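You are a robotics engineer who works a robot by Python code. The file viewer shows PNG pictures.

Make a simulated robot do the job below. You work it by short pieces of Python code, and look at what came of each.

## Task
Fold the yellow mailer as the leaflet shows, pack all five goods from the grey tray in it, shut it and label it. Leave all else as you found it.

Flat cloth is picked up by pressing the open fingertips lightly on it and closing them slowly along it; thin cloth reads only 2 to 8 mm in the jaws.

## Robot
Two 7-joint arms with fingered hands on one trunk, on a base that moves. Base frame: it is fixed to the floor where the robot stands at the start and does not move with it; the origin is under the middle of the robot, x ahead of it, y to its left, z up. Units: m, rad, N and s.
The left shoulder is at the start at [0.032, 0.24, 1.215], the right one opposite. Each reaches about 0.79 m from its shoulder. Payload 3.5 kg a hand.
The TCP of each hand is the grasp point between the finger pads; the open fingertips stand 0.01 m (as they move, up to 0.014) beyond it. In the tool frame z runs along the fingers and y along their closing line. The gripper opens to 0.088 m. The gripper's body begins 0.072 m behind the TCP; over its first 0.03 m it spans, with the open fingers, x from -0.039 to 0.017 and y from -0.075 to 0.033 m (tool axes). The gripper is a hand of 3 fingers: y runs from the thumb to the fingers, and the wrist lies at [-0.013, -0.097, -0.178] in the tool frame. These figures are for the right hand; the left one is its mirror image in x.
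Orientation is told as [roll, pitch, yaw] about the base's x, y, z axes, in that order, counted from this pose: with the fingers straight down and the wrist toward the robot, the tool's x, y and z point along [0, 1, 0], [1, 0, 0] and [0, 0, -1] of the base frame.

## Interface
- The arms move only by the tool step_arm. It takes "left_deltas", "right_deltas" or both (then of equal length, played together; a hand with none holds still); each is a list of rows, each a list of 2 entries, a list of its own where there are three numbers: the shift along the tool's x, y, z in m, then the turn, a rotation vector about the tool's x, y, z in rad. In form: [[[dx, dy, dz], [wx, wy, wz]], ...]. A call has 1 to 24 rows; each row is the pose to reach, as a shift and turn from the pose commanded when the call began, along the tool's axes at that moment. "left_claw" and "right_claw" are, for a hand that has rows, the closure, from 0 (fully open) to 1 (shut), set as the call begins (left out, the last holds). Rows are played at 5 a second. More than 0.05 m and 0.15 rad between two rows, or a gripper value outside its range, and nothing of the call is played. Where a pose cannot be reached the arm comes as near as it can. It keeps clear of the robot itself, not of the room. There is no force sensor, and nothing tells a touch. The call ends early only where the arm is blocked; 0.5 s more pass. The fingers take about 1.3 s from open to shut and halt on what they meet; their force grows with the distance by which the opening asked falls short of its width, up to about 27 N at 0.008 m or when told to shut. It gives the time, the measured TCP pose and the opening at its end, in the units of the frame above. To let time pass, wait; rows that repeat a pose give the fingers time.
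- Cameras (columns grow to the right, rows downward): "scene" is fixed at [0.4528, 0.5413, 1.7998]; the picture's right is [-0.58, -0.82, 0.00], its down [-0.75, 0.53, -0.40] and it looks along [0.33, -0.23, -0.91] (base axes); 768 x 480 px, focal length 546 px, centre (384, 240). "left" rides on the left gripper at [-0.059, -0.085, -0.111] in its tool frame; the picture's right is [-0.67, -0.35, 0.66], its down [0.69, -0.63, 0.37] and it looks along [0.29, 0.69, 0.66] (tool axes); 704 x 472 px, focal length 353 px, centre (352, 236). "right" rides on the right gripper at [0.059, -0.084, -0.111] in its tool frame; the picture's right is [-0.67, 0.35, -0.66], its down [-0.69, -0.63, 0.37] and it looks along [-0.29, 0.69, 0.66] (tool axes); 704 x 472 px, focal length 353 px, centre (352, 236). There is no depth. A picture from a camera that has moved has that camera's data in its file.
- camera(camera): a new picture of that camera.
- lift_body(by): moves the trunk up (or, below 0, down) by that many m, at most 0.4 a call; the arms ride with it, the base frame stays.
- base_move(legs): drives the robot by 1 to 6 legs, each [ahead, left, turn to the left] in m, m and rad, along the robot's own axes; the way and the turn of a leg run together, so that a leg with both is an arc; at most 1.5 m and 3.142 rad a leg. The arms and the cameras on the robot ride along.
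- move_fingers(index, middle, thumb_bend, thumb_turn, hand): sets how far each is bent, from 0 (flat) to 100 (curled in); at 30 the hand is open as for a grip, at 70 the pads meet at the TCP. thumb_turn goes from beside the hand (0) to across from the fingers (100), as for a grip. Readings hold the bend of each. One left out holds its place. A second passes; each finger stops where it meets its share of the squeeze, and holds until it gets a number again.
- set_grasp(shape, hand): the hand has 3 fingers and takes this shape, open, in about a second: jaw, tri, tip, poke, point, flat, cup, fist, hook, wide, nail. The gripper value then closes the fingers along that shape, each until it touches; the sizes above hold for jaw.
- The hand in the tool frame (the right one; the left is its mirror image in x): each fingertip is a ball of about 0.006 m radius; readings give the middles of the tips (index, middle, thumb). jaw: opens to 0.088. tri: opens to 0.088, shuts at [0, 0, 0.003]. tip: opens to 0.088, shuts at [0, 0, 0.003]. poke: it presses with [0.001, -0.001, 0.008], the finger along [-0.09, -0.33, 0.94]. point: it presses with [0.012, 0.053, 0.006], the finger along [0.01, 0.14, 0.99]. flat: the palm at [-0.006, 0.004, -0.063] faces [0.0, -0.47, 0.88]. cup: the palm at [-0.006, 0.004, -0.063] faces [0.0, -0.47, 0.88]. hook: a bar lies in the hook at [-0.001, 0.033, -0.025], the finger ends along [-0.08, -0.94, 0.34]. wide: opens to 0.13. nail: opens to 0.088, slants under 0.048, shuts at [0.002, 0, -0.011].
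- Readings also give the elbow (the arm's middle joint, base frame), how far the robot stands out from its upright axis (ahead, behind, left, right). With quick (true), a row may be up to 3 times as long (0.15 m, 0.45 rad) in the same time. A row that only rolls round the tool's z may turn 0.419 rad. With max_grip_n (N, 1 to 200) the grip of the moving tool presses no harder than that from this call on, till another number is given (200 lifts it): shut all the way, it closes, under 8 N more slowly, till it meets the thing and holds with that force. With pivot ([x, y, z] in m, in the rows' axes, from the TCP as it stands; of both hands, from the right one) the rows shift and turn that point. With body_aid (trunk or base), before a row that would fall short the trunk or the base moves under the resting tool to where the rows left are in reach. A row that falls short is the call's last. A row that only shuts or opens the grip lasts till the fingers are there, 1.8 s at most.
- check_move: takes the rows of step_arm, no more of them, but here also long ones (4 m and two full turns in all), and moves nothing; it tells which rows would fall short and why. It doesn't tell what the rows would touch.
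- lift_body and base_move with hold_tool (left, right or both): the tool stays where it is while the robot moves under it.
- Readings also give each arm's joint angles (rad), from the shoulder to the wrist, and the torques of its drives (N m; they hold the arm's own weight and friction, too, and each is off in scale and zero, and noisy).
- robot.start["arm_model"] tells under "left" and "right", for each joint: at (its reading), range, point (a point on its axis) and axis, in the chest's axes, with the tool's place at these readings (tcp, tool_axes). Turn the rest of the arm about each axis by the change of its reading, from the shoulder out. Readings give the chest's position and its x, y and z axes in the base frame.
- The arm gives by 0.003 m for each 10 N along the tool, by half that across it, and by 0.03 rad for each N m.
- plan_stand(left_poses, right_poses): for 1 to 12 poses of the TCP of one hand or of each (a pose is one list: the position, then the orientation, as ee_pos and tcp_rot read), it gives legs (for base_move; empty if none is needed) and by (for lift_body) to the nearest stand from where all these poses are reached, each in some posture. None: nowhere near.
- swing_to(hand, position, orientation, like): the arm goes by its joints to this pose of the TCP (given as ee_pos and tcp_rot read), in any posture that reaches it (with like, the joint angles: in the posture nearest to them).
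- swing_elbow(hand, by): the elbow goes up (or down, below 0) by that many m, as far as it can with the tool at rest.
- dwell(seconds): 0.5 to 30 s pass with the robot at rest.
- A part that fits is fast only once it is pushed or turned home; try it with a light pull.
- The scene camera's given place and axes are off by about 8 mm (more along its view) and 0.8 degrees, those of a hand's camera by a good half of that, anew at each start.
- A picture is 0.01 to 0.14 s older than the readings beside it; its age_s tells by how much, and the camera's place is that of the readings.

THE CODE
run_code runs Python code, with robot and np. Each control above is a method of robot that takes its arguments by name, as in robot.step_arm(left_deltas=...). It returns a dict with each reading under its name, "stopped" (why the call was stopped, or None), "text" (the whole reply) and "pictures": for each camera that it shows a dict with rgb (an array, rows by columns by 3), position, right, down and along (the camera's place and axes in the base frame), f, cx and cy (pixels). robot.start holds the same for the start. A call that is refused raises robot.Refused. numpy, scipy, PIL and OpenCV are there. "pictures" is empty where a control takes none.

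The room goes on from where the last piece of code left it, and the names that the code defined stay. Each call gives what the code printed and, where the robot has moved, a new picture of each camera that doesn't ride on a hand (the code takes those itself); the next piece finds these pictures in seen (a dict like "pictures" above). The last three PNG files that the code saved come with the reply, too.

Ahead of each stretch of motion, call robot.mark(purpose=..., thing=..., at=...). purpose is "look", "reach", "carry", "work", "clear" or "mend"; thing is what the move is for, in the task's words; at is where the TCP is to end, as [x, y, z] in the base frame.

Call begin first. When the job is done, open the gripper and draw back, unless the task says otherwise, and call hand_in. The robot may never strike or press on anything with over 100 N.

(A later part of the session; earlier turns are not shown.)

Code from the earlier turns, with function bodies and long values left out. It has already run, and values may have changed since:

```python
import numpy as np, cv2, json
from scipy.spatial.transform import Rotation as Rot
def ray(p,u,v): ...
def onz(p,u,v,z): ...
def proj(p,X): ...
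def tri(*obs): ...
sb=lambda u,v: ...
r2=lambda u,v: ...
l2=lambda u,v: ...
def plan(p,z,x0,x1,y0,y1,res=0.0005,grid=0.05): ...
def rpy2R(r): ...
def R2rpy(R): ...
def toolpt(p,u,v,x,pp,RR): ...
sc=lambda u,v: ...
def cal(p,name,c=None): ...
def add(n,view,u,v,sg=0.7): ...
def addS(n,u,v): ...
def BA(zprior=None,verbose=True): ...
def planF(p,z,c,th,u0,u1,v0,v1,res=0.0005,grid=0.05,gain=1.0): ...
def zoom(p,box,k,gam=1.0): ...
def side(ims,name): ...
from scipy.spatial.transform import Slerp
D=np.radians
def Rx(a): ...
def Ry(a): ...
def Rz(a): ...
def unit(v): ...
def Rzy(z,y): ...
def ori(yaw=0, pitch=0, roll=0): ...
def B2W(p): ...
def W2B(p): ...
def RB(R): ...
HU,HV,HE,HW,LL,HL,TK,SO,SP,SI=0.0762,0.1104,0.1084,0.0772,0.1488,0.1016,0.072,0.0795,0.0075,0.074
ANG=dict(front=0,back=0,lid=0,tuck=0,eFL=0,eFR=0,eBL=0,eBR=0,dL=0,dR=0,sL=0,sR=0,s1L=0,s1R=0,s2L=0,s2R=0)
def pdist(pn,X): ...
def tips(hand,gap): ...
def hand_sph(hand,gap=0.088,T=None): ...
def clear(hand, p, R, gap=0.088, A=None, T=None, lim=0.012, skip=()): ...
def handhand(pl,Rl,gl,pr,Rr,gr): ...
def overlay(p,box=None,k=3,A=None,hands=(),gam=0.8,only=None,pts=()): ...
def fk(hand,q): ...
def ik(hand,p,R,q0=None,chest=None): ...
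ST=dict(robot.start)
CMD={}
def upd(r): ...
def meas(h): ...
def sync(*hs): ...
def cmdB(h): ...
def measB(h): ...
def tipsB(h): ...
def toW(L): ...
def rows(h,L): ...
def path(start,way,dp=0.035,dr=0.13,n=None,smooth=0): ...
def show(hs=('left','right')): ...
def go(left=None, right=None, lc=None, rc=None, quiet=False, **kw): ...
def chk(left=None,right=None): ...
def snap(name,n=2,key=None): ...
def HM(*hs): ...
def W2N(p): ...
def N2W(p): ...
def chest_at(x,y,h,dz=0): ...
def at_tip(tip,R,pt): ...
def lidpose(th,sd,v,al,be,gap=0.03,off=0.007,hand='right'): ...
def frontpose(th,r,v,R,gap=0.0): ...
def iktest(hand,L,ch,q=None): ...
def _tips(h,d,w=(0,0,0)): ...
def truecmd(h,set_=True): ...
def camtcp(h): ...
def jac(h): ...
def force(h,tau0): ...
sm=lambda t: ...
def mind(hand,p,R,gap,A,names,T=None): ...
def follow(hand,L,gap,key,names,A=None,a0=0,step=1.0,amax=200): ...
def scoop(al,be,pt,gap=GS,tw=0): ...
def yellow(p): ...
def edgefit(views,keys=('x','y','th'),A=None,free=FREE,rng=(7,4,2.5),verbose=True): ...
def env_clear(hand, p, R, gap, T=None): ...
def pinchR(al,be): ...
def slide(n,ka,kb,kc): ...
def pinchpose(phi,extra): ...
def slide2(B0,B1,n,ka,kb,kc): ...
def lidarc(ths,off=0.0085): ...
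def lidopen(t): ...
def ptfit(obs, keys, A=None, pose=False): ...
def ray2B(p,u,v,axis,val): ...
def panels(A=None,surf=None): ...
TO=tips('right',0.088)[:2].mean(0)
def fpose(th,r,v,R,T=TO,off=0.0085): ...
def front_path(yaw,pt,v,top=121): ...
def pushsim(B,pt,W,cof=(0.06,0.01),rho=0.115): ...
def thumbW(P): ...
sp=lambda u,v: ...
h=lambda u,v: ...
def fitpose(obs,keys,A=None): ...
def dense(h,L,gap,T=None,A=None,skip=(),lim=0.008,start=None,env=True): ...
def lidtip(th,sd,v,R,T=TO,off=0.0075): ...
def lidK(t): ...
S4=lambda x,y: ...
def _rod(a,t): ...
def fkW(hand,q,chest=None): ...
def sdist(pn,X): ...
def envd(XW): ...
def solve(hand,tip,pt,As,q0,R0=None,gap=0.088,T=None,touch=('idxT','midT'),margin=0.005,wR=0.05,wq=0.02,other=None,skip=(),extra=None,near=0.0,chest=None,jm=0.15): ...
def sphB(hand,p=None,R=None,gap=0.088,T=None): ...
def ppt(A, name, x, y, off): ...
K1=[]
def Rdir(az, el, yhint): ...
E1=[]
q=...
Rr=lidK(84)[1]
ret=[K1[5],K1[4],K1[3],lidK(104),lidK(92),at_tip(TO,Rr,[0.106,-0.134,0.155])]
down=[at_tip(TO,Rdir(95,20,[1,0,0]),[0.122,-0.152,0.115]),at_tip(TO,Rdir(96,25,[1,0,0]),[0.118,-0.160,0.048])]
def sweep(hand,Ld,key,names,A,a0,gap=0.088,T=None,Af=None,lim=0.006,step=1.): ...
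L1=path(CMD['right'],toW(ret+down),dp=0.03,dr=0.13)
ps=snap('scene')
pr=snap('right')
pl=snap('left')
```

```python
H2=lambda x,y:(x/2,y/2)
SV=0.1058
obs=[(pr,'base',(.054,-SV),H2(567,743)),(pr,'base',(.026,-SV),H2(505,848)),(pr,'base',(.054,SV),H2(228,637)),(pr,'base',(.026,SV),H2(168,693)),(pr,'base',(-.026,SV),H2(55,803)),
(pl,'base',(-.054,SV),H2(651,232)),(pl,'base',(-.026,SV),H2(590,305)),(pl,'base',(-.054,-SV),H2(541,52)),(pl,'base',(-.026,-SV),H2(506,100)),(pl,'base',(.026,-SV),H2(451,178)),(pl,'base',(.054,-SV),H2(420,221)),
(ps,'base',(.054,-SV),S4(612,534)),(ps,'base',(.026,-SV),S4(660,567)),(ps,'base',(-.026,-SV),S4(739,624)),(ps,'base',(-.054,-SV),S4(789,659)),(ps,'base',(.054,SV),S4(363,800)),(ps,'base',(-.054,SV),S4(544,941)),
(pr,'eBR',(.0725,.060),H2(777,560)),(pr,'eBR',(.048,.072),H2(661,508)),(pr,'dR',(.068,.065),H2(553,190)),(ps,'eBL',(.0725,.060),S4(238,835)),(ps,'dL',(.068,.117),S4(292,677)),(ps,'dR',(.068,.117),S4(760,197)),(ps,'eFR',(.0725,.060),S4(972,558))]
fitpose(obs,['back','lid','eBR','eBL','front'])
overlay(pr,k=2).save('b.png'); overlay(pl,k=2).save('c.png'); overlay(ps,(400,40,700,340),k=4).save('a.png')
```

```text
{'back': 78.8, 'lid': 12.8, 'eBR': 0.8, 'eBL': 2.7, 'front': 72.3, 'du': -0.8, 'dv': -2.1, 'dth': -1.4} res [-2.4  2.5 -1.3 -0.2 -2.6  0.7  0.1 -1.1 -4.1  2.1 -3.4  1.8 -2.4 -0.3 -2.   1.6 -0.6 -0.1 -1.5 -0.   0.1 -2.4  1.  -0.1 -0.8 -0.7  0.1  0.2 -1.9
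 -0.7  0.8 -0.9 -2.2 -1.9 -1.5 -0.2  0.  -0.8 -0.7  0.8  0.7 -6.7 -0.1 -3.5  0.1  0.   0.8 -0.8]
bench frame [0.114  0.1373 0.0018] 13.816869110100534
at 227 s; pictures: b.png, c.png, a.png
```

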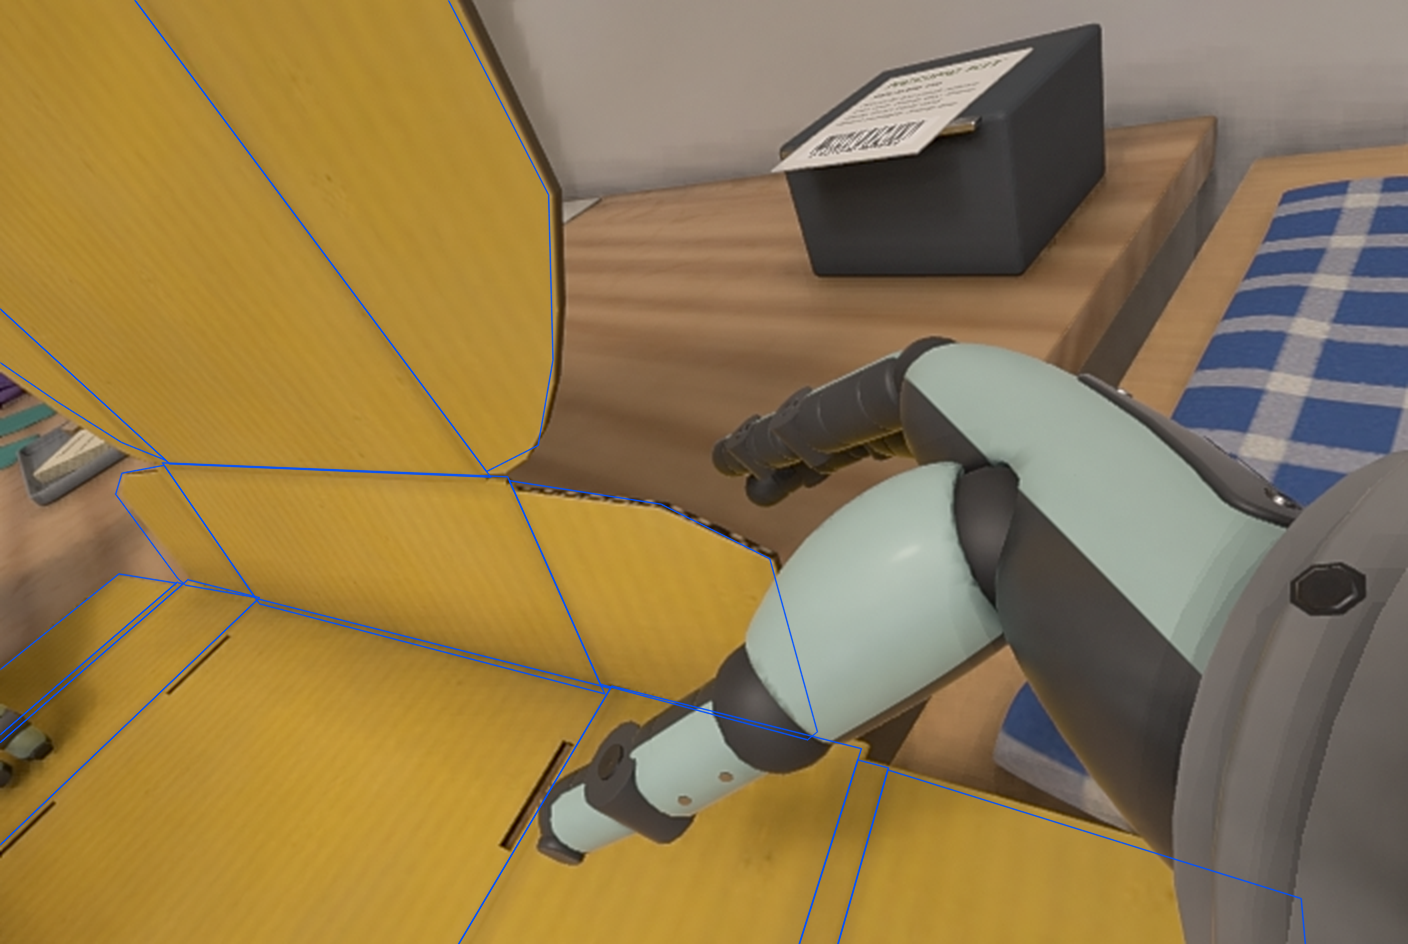

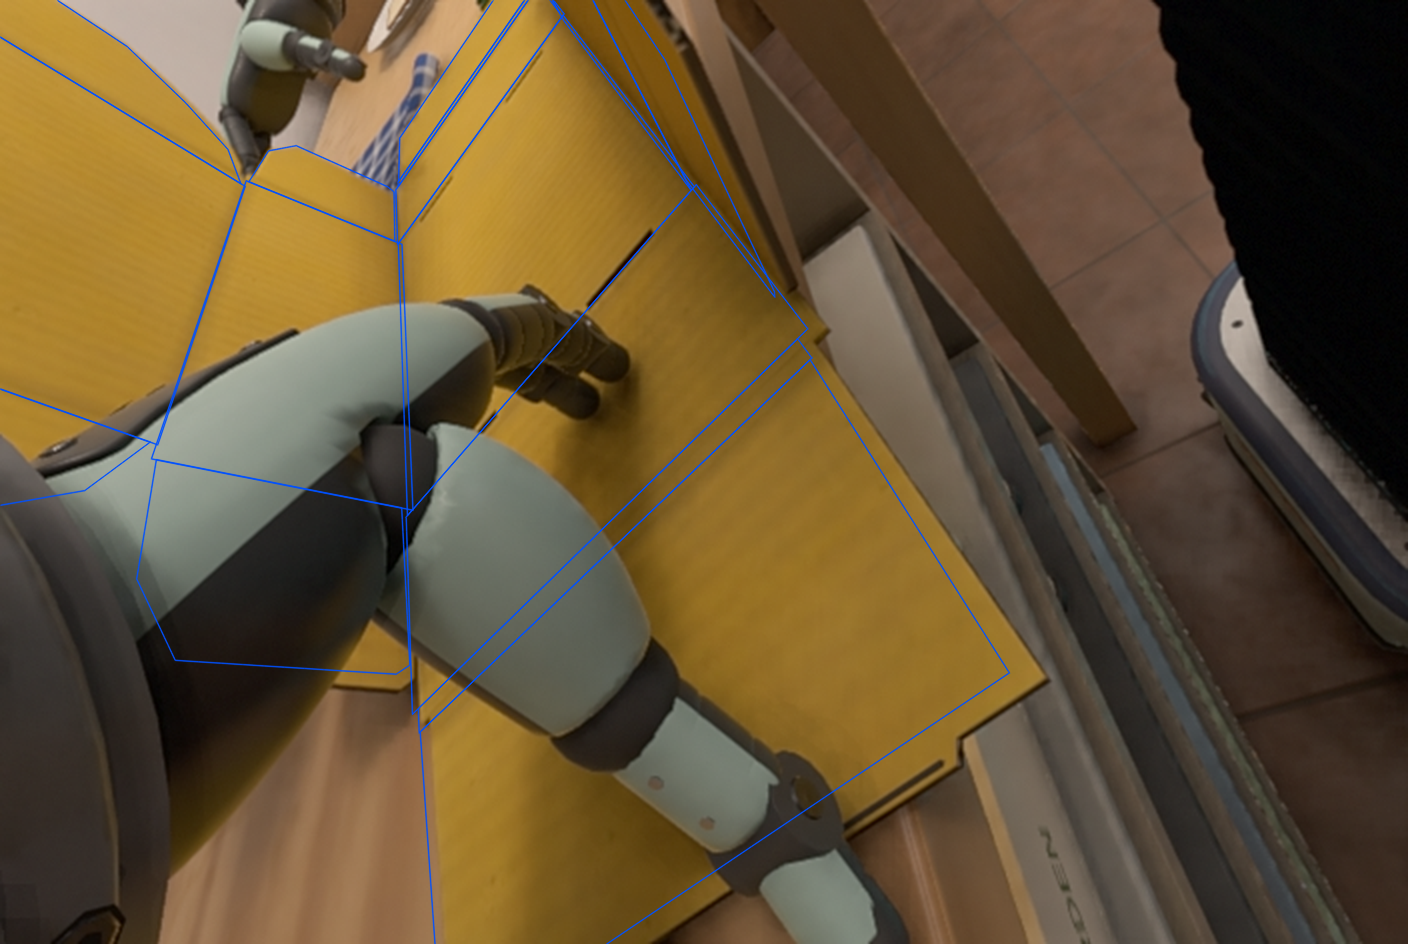

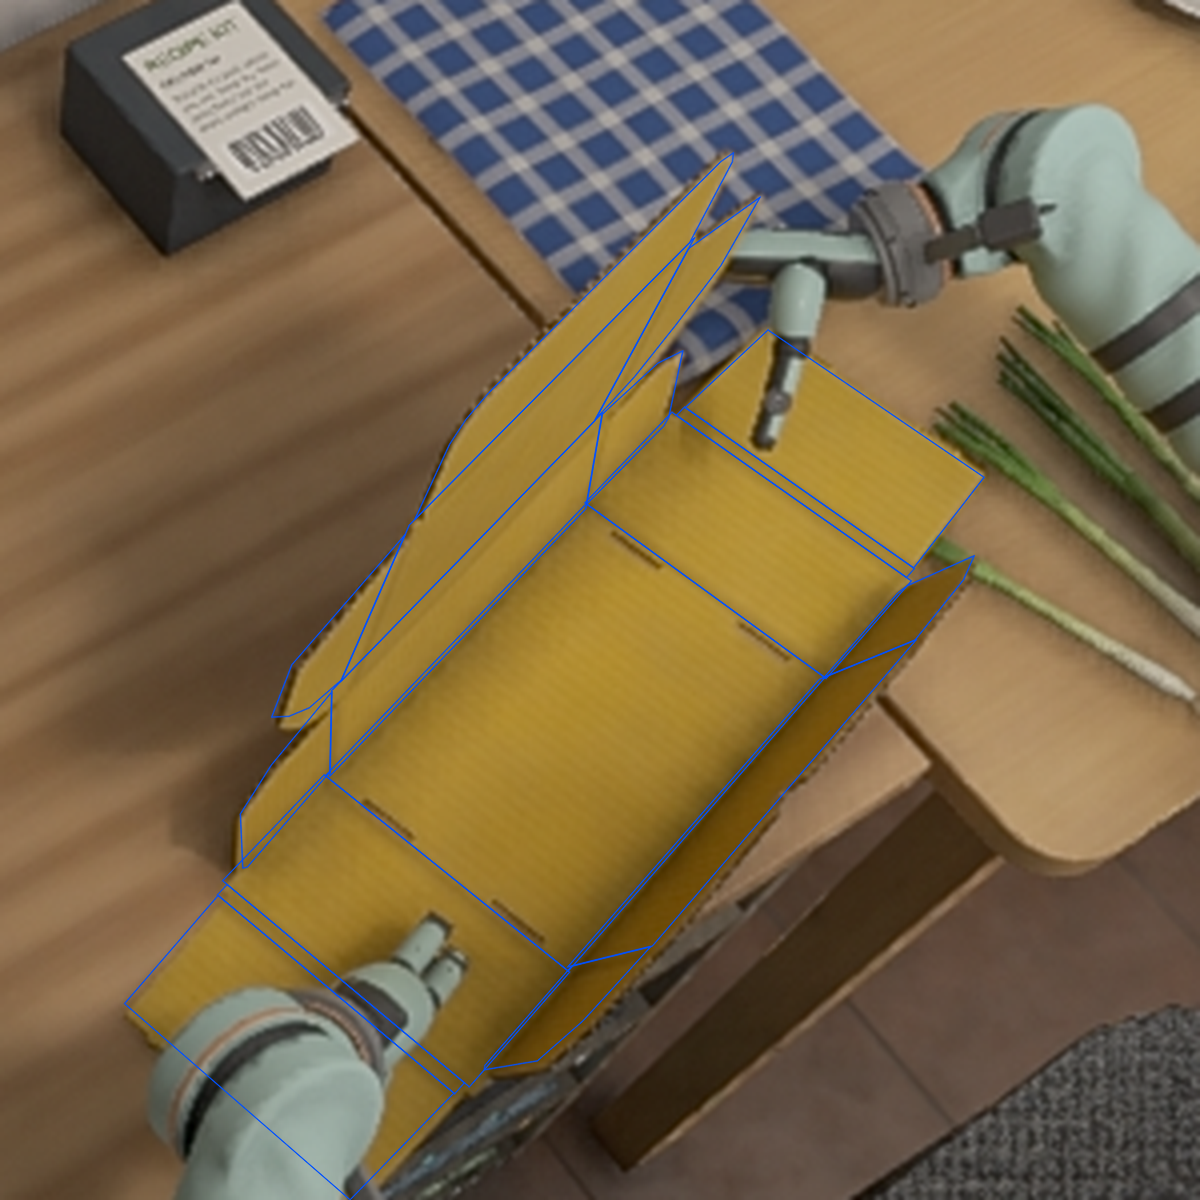

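```python
cor=[(pl,'s2L',(SI,-.070),H2(1043,678)),(pl,'sL',(SO,-.077),H2(825,329)),(ps,'s2R',(SI,-.070),S4(984,476)),(ps,'s2R',(SI,.070),S4(771,327)),(ps,'s2L',(SI,.070),S4(129,1016)),(pr,'sR',(SO,.077),H2(868,745))]
fitpose(obs+cor*4,['back','lid','eBR','eBL','front'])
ANG.update(eBR=0,eBL=0)
overlay(pr,k=2).save('b.png'); overlay(pl,k=2).save('c.png')
L=path(CMD['right'],toW(E1[1:]),dp=0.016,dr=0.1); print(len(L),chk(right=L))
```

```text
{'back': 78.2, 'lid': 13.8, 'eBR': 1.2, 'eBL': 2.6, 'front': 72.1, 'du': -0.6, 'dv': 0.6, 'dth': 0.3} res [-3.2  2.4 -1.9 -0.3 -4.3  1.7 -1.6 -0.  -6.   3.5 -2.5  1.  -1.5 -0.9 -1.8  1.6 -0.4 -0.1 -1.4  0.2  0.2 -2.1  0.8  0.3 -1.  -0.3 -0.   0.5 -1.9
 -0.5  1.1 -0.1 -1.7 -1.3 -2.3 -0.6 -0.5 -1.2 -1.   1.   0.7 -5.9  0.2 -2.4 -0.6  0.4  0.8 -0.7 -3.3 -1.8 -2.5 -1.1 -0.5  0.4 -2.   1.4 -0.9 -2.7
 -2.7  0.5 -3.3 -1.8 -2.5 -1.1 -0.5  0.4 -2.   1.4 -0.9 -2.7 -2.7  0.5 -3.3 -1.8 -2.5 -1.1 -0.5  0.4 -2.   1.4 -0.9 -2.7 -2.7  0.5 -3.3 -1.8 -2.5
 -1.1 -0.5  0.4 -2.   1.4 -0.9 -2.7 -2.7  0.5]
bench frame [0.1132 0.1377 0.0018] 14.087119112168121
12 every row is in reach
right fingertips at the last pose, as now bent (base frame): [[0.716, -0.058, 0.849], [0.72, -0.067, 0.839], [0.62, -0.074, 0.84]]
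at 229 s; pictures: scene, b.png, c.png
```

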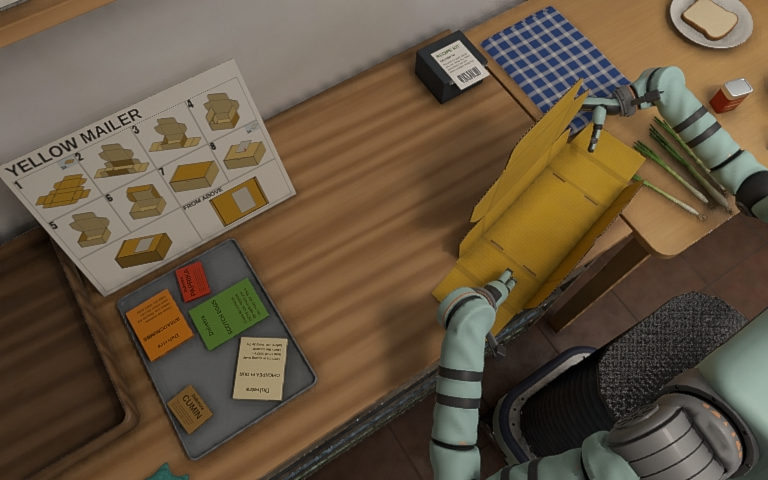

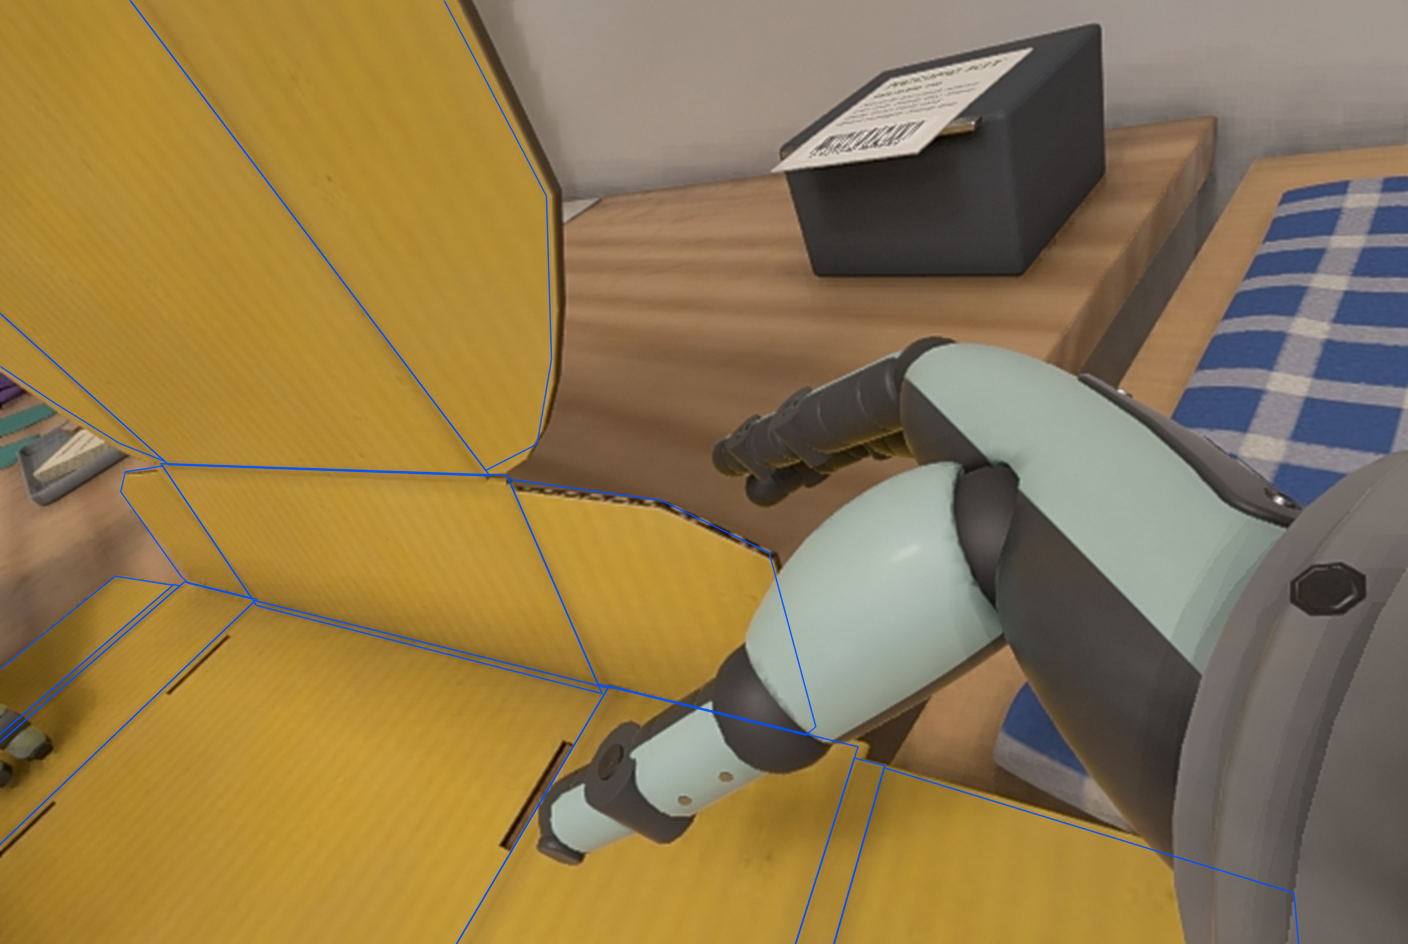

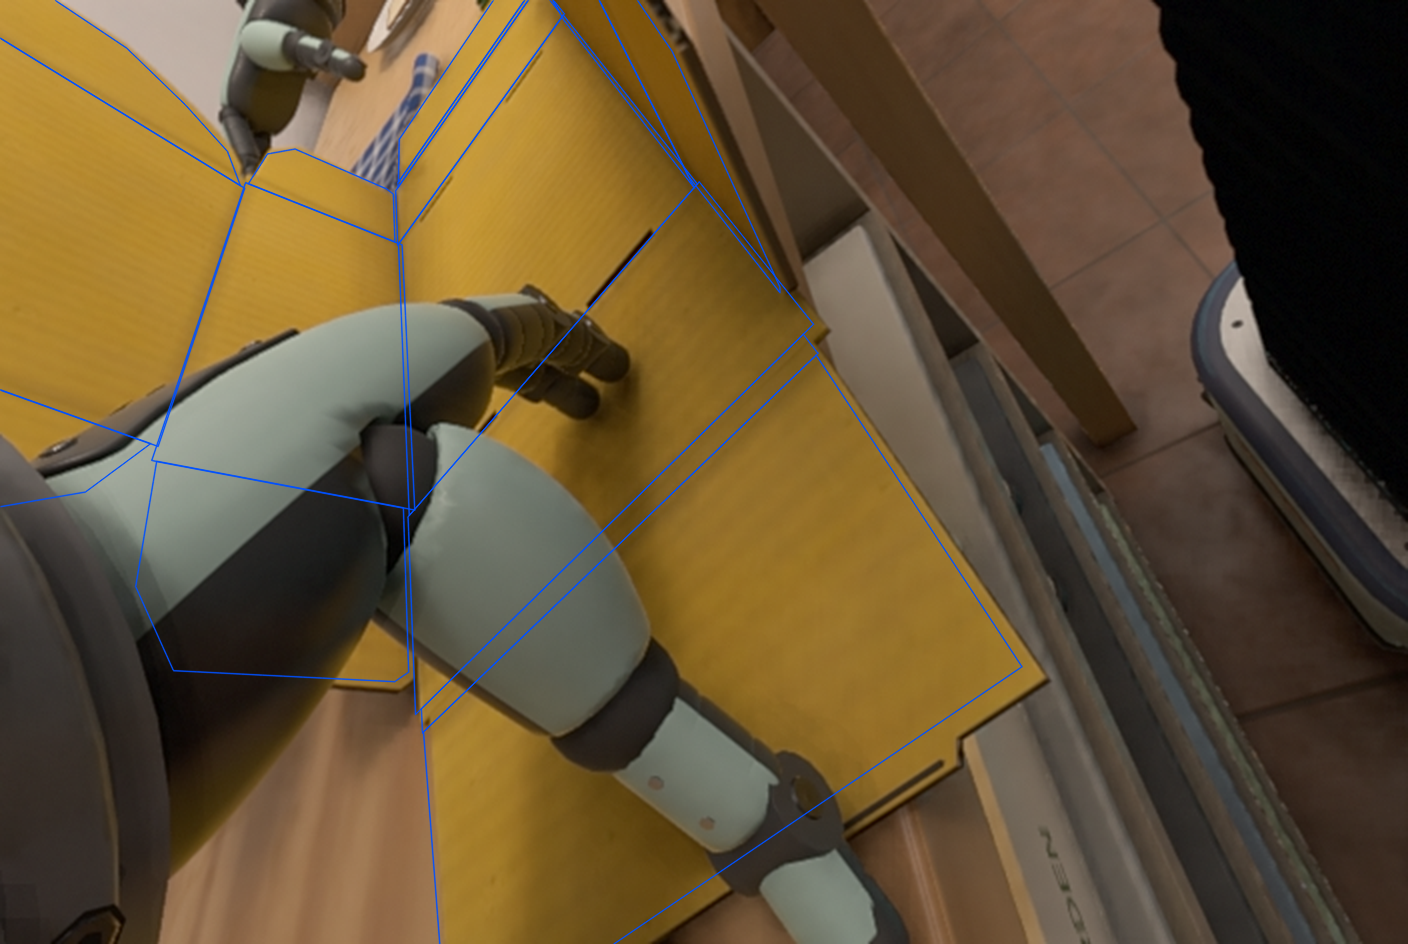

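```python
robot.mark(purpose="work",thing="right back ear of the mailer",at=L[-1][0].tolist())
r=go(right=L)
print(tipsB('right'))
ps=snap('scene');pr=snap('right'); pl=snap('left')
A=dict(eBR=140,back=70)
overlay(pr,k=2,A=A).save('b.png'); overlay(pl,k=2,A=A).save('c.png'); overlay(ps,(400,40,700,340),k=4,A=A).save('a.png')
```

```text
t 233.7 ["right joints allow a turn about the tool's z of: [1.222, -2.618]"]
right B [ 0.0038 -0.0653  0.041 ] err mm [2.  0.6 0.1] deg [ 0.2 -0.3 -0. ] gap 0.0809 bend [32.0, 30.0, 35.0, 97.0] q [ 0.32  0.35 -0.15  2.03  1.27 -1.29  0.91]
[[ 0.0506 -0.0636  0.0459]
 [ 0.0541 -0.0721  0.0362]
 [-0.0462 -0.0601  0.0361]]
at 234 s; pictures: scene, b.png, c.png, a.png
```

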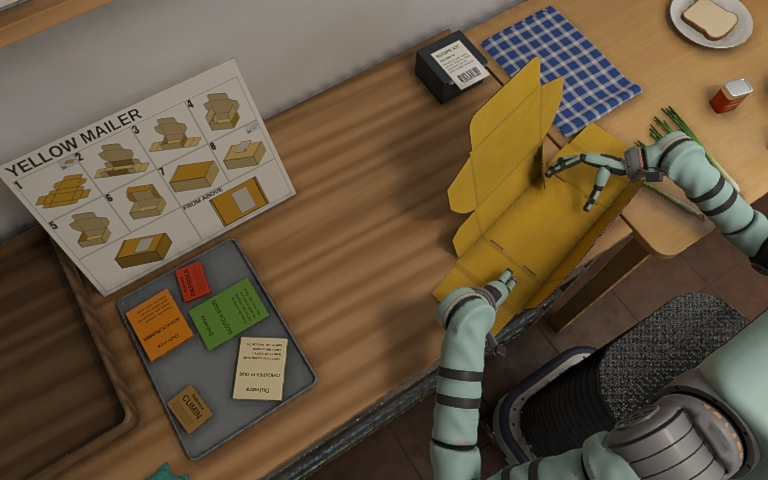

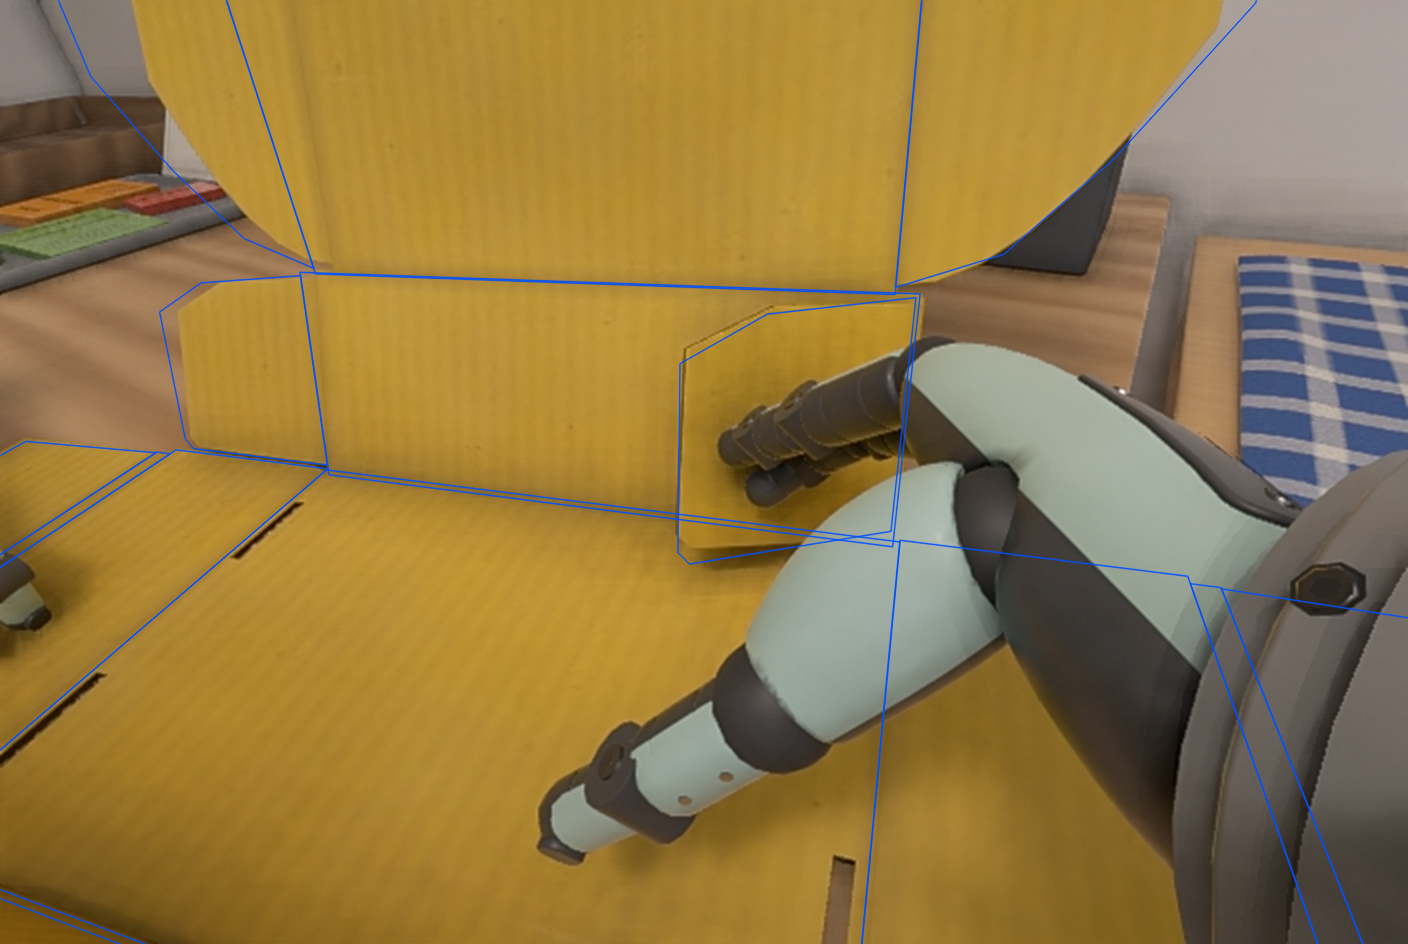

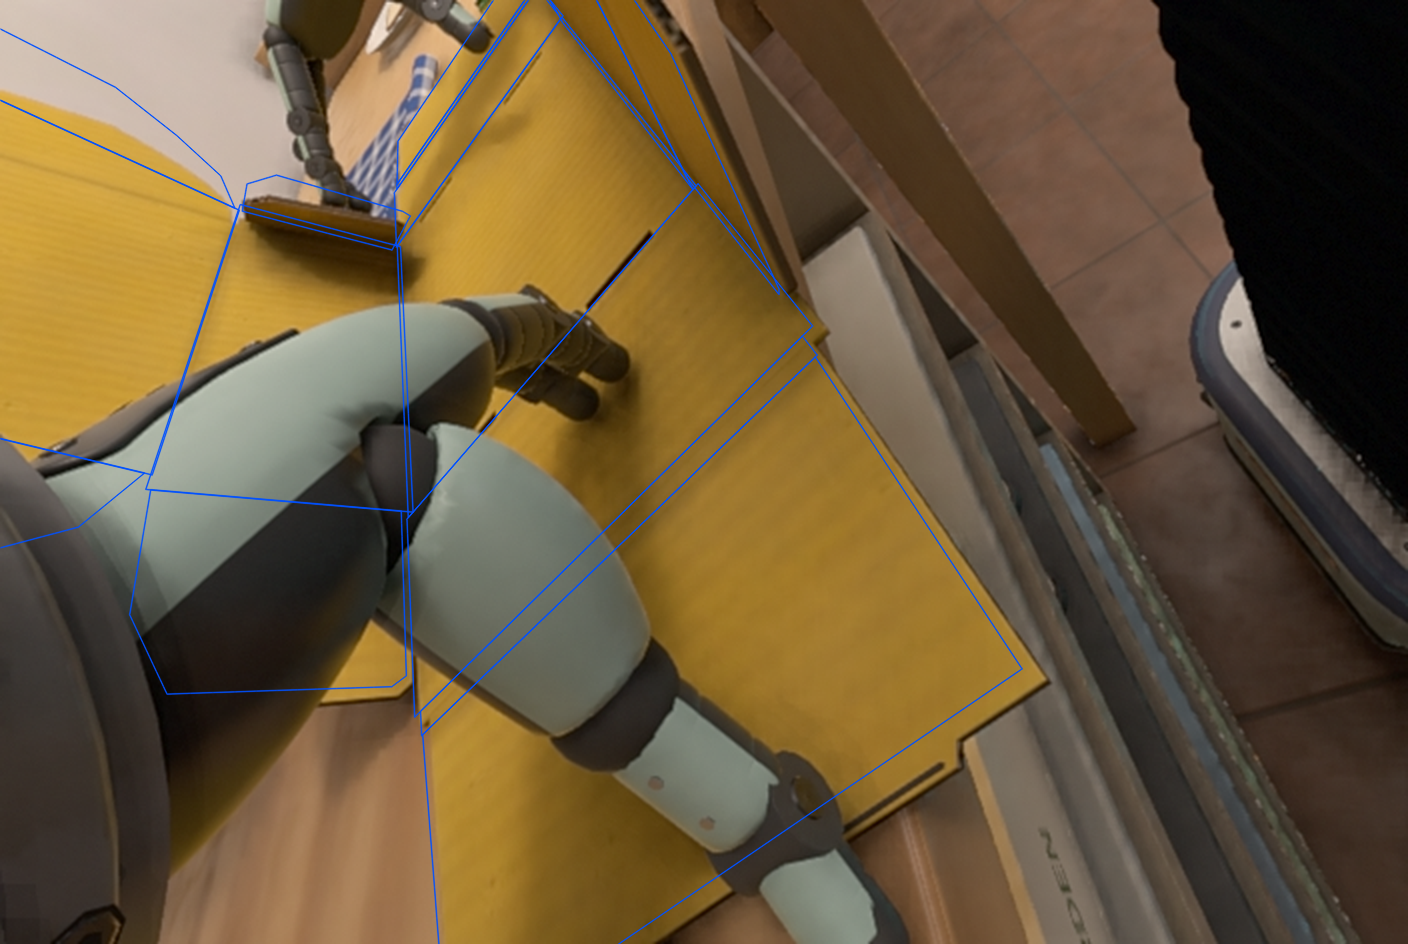

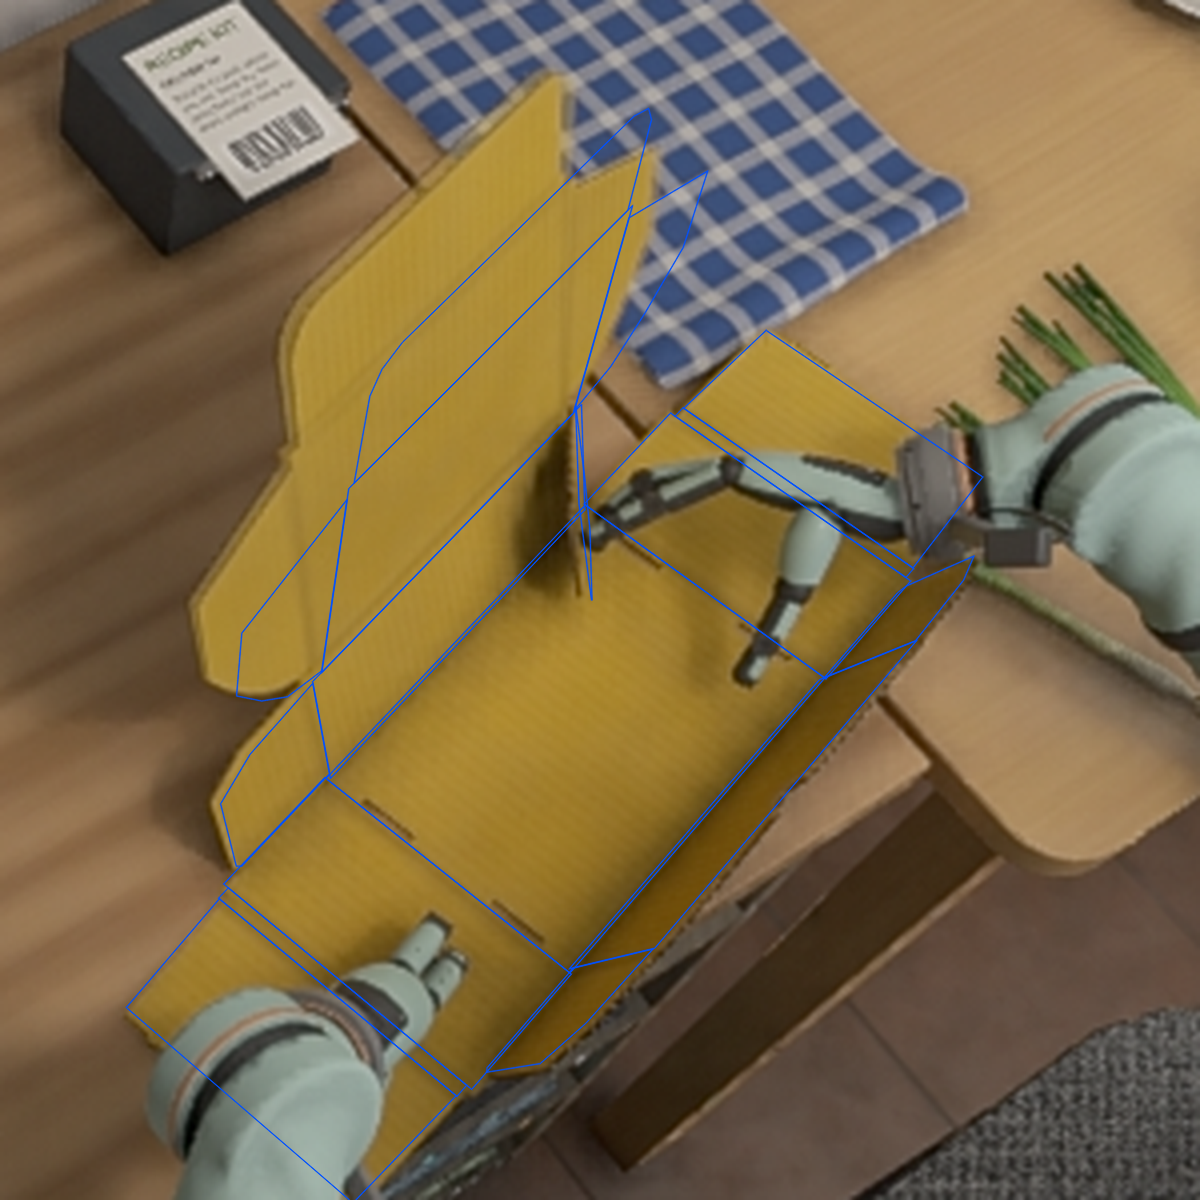

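```python
print('slot',ray2B(pr,832/2,857/2,2,0),ray2B(pr,855/2,860/2,2,0),ray2B(pr,300/2,503/2,2,0),ray2B(pr,236/2,558/2,2,0))
ANG.update(eBR=80,back=78,lid=13)
TC=np.array([-0.002,0.006,0.003])
q=np.array(ST['right_joint angles']); E2=[]
fr=lambda a:dict(front=np.interp(a,[0,10,40,70,100,125,143],[72,77,79,76,70,66,63]))
for e,x,y,az,el in [(5,0.055,0.040,70,45),(40,0.055,0.038,72,47),(70,0.055,0.033,78,50),(100,0.055,0.030,85,52),(125,0.055,0.029,92,54),(146,0.055,0.029,98,56)]:
    A=dict(eFR=e,**fr(e)); pt=ppt(A,'eFR',x,y,0.007); R0=Rdir(az,el,[np.sin(D(az)),-np.cos(D(az))+0.5,0])
    p,R,q,info=solve('right',TC,pt,[A],q,R0,gap=0.0,touch=('idxT','midT','thuT'),wR=0.3,near=-0.012,margin=0.004); E2.append((p,R))
    print(e,np.round(pt,3),'z',np.round(R[:,2],2),'y',np.round(R[:,1],2),np.round(q,2),info, clear('right',p,R,0.0,A=A,lim=0.01), 'dev',round(np.degrees(Rot.from_matrix(R@R0.T).magnitude())))
Rq=E2[0][1]; Rc=cmdB('right')[1]
mid=lambda Ra,Rb,t:Slerp([0,1],Rot.from_matrix([Ra,Rb]))(t).as_matrix()
rnd=[(np.array([-0.018,-0.105,0.044]),mid(Rc,Rq,0.15)),(np.array([-0.04,-0.165,0.048]),mid(Rc,Rq,0.4)),(np.array([-0.072,-0.203,0.048]),mid(Rc,Rq,0.65)),(np.array([-0.112,-0.205,0.044]),mid(Rc,Rq,0.9)),(np.array([-0.122,-0.172,0.041]),Rq)]
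print(dense('right',toW(rnd[:2]),0.06,lim=0.015)); print(dense('right',toW(rnd[2:]),0.02,start=toW(rnd)[1],lim=0.015))
sweep('right',path(rnd[-1],E2,dp=0.007,dr=0.06),'eFR',['eFR'],{},0,gap=0.0,Af=fr)
```

```text
slot [-0.0244 -0.1028  0.    ] [-0.0238 -0.1075 -0.    ] [0.056  0.1056 0.    ] [0.0257 0.106  0.    ]
5 [-0.09  -0.164  0.036] z [ 0.24  0.66 -0.71] y [ 0.96 -0.07  0.26] [-0.06  0.45  0.14  2.25  1.52 -1.22  0.48] {'e': np.float64(0.0), 'c': ('idx', np.float64(-7.9)), 'env': 43, 'reach': 0.305} {'eFR': ('idx', -7)} dev 0
40 [-0.055 -0.156  0.041] z [ 0.21  0.65 -0.73] y [ 0.97 -0.02  0.26] [ 0.08  0.46  0.09  2.18  1.48 -1.26  0.53] {'e': np.float64(0.0), 'c': ('idx', np.float64(-1.6)), 'env': 50, 'reach': 0.323} {'eFR': ('idx', 0)} dev 0
70 [-0.037 -0.135  0.042] z [ 0.13  0.63 -0.77] y [0.96 0.1  0.25] [ 0.19  0.49  0.01  2.12  1.5  -1.32  0.53] {'e': np.float64(0.0), 'c': ('idx', np.float64(-2.3)), 'env': 40, 'reach': 0.337} {'eFR': ('idxT', -1)} dev 0
100 [-0.034 -0.107  0.046] z [ 0.05  0.61 -0.79] y [0.95 0.22 0.23] [ 0.27  0.5  -0.07  2.1   1.54 -1.37  0.54] {'e': np.float64(0.0), 'c': ('idx', np.float64(-1.1)), 'env': 42, 'reach': 0.341} {'eFR': ('idxT', -2)} dev 0
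125 [-0.043 -0.083  0.045] z [-0.02  0.59 -0.81] y [0.92 0.33 0.22] [ 0.31  0.52 -0.13  2.11  1.58 -1.42  0.53] {'e': np.float64(0.0), 'c': ('thu', np.float64(-0.0)), 'env': 42, 'reach': 0.341} {'eFR': ('idxT', -1)} dev 0
146 [-0.056 -0.067  0.041] z [-0.08  0.55 -0.83] y [0.88 0.42 0.2 ] [ 0.33  0.53 -0.18  2.12  1.61 -1.46  0.51] {'e': np.float64(0.0), 'c': ('thu', np.float64(-2.8)), 'env': 38, 'reach': 0.337} {'eFR': ('thuT', -3)} dev 0
[(0, {'eFR': ('flange', 14), 'eBR': ('mid', -8)}), (1, {'eBR': ('idx', -6), 'eFR': ('thuT', 7)})]
[(0, {'eFR': ('thuT', 8)}), (1, {'eFR': ('idxT', 13)}), (2, {'eFR': ('idx', 2)})]
[-0.116 -0.17   0.04 ] 0 None {} {}
[-0.109 -0.168  0.04 ] 4.0 ('eFR', 'idx', 67, 65) {} {}
[-0.103 -0.166  0.039] 8.0 ('eFR', 'idx', 69, 68) {} {}
[-0.096 -0.164  0.038] 13.0 ('eFR', 'idx', 67, 65) {} {}
[-0.09  -0.162  0.039] 19.0 ('eFR', 'idx', 66, 65) {} {}
[-0.083 -0.161  0.04 ] 24.0 ('eFR', 'idx', 66, 65) {} {}
[-0.077 -0.159  0.041] 30.0 ('eFR', 'idx', 67, 65) {} {}
[-0.07  -0.158  0.042] 35.0 ('eFR', 'idx', 68, 64) {} {}
[-0.063 -0.156  0.043] 41.0 ('eFR', 'idx', 55, 48) {} {}
[-0.058 -0.152  0.043] 49.0 ('eFR', 'idxT', 50, 42) {} {}
[-0.054 -0.147  0.044] 57.0 ('eFR', 'idxT', 50, 40) {} {}
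[-0.049 -0.142  0.044] 65.0 ('eFR', 'idxT', 50, 39) {} {}
[-0.045 -0.137  0.044] 73.0 ('eFR', 'idxT', 52, 37) {} {}
[-0.043 -0.131  0.045] 80.0 ('eFR', 'idxT', 52, 36) {} {}
[-0.042 -0.124  0.046] 88.0 ('eFR', 'idxT', 52, 35) {} {}
[-0.042 -0.118  0.047] 95.0 ('eFR', 'idxT', 53, 35) {} {}
[-0.041 -0.111  0.047] 102.0 ('eFR', 'idxT', 54, 34) {} {}
[-0.042 -0.104  0.048] 109.0 ('eFR', 'idxT', 55, 34) {} {}
[-0.044 -0.098  0.047] 116.0 ('eFR', 'idxT', 55, 33) {} {}
[-0.047 -0.092  0.047] 123.0 ('eFR', 'idxT', 56, 33) {} {}
[-0.049 -0.085  0.047] 129.0 ('eFR', 'idxT', 57, 33) {} {}
[-0.054 -0.08   0.046] 137.0 ('eFR', 'thuT', 44, 33) {} {}
[-0.058 -0.075  0.045] 145.0 ('eFR', 'thuT', 44, 33) {} {}
[-0.062 -0.07   0.043] 153.0 ('eFR', 'thuT', 45, 34) {} {}
at 234 s; pictures: none, as the robot has not moved
```

```python
lerp=lambda a,b,t:(a[0]*(1-t)+b[0]*t,mid(a[1],b[1],t))
La=path(CMD['right'],toW(rnd),dp=0.028,dr=0.12,smooth=0); Lb=path(La[-1],toW(E2[:-1]+[lerp(E2[-2],E2[-1],0.62)]),dp=0.017,dr=0.1)
print(len(La),len(Lb),chk(right=La+Lb))
robot.mark(purpose="work",thing="right front ear of the mailer",at=Lb[-1][0].tolist())
r=go(right=La+Lb,rc=0.97)
print(tipsB('right'),ST['right_fingertips'])
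ps=snap('scene');pr=snap('right'); pl=snap('left')
A=dict(eFR=143,front=64)
overlay(pr,k=2,A=A).save('b.png'); overlay(pl,k=2,A=A).save('c.png'); overlay(ps,(400,40,700,340),k=4,A=A).save('a.png')
```

```text
9 10 every row is in reach
right fingertips at the last pose, as now bent (base frame): [[0.651, -0.058, 0.86], [0.658, -0.067, 0.851], [0.573, -0.118, 0.837]]
t 238.6 ["right joints allow a turn about the tool's z of: [1.571, -1.92]"]
right B [-0.0559 -0.0795  0.0454] err mm [ 2.  -3.3  0.5] deg [-1.   0.   0.3] gap 0.0071 bend [75.0, 67.0, 66.0, 100.0] q [ 0.34  0.55 -0.16  2.12  1.61 -1.46  0.53]
[[-0.0601 -0.0783  0.0497]
 [-0.0448 -0.0805  0.0406]
 [-0.0533 -0.0907  0.0401]] [[0.005, -0.0025, -0.0026], [-0.0081, 0.0086, 0.0028], [-0.0121, -0.0032, -0.002]]
at 239 s; pictures: scene, b.png, c.png, a.png
```

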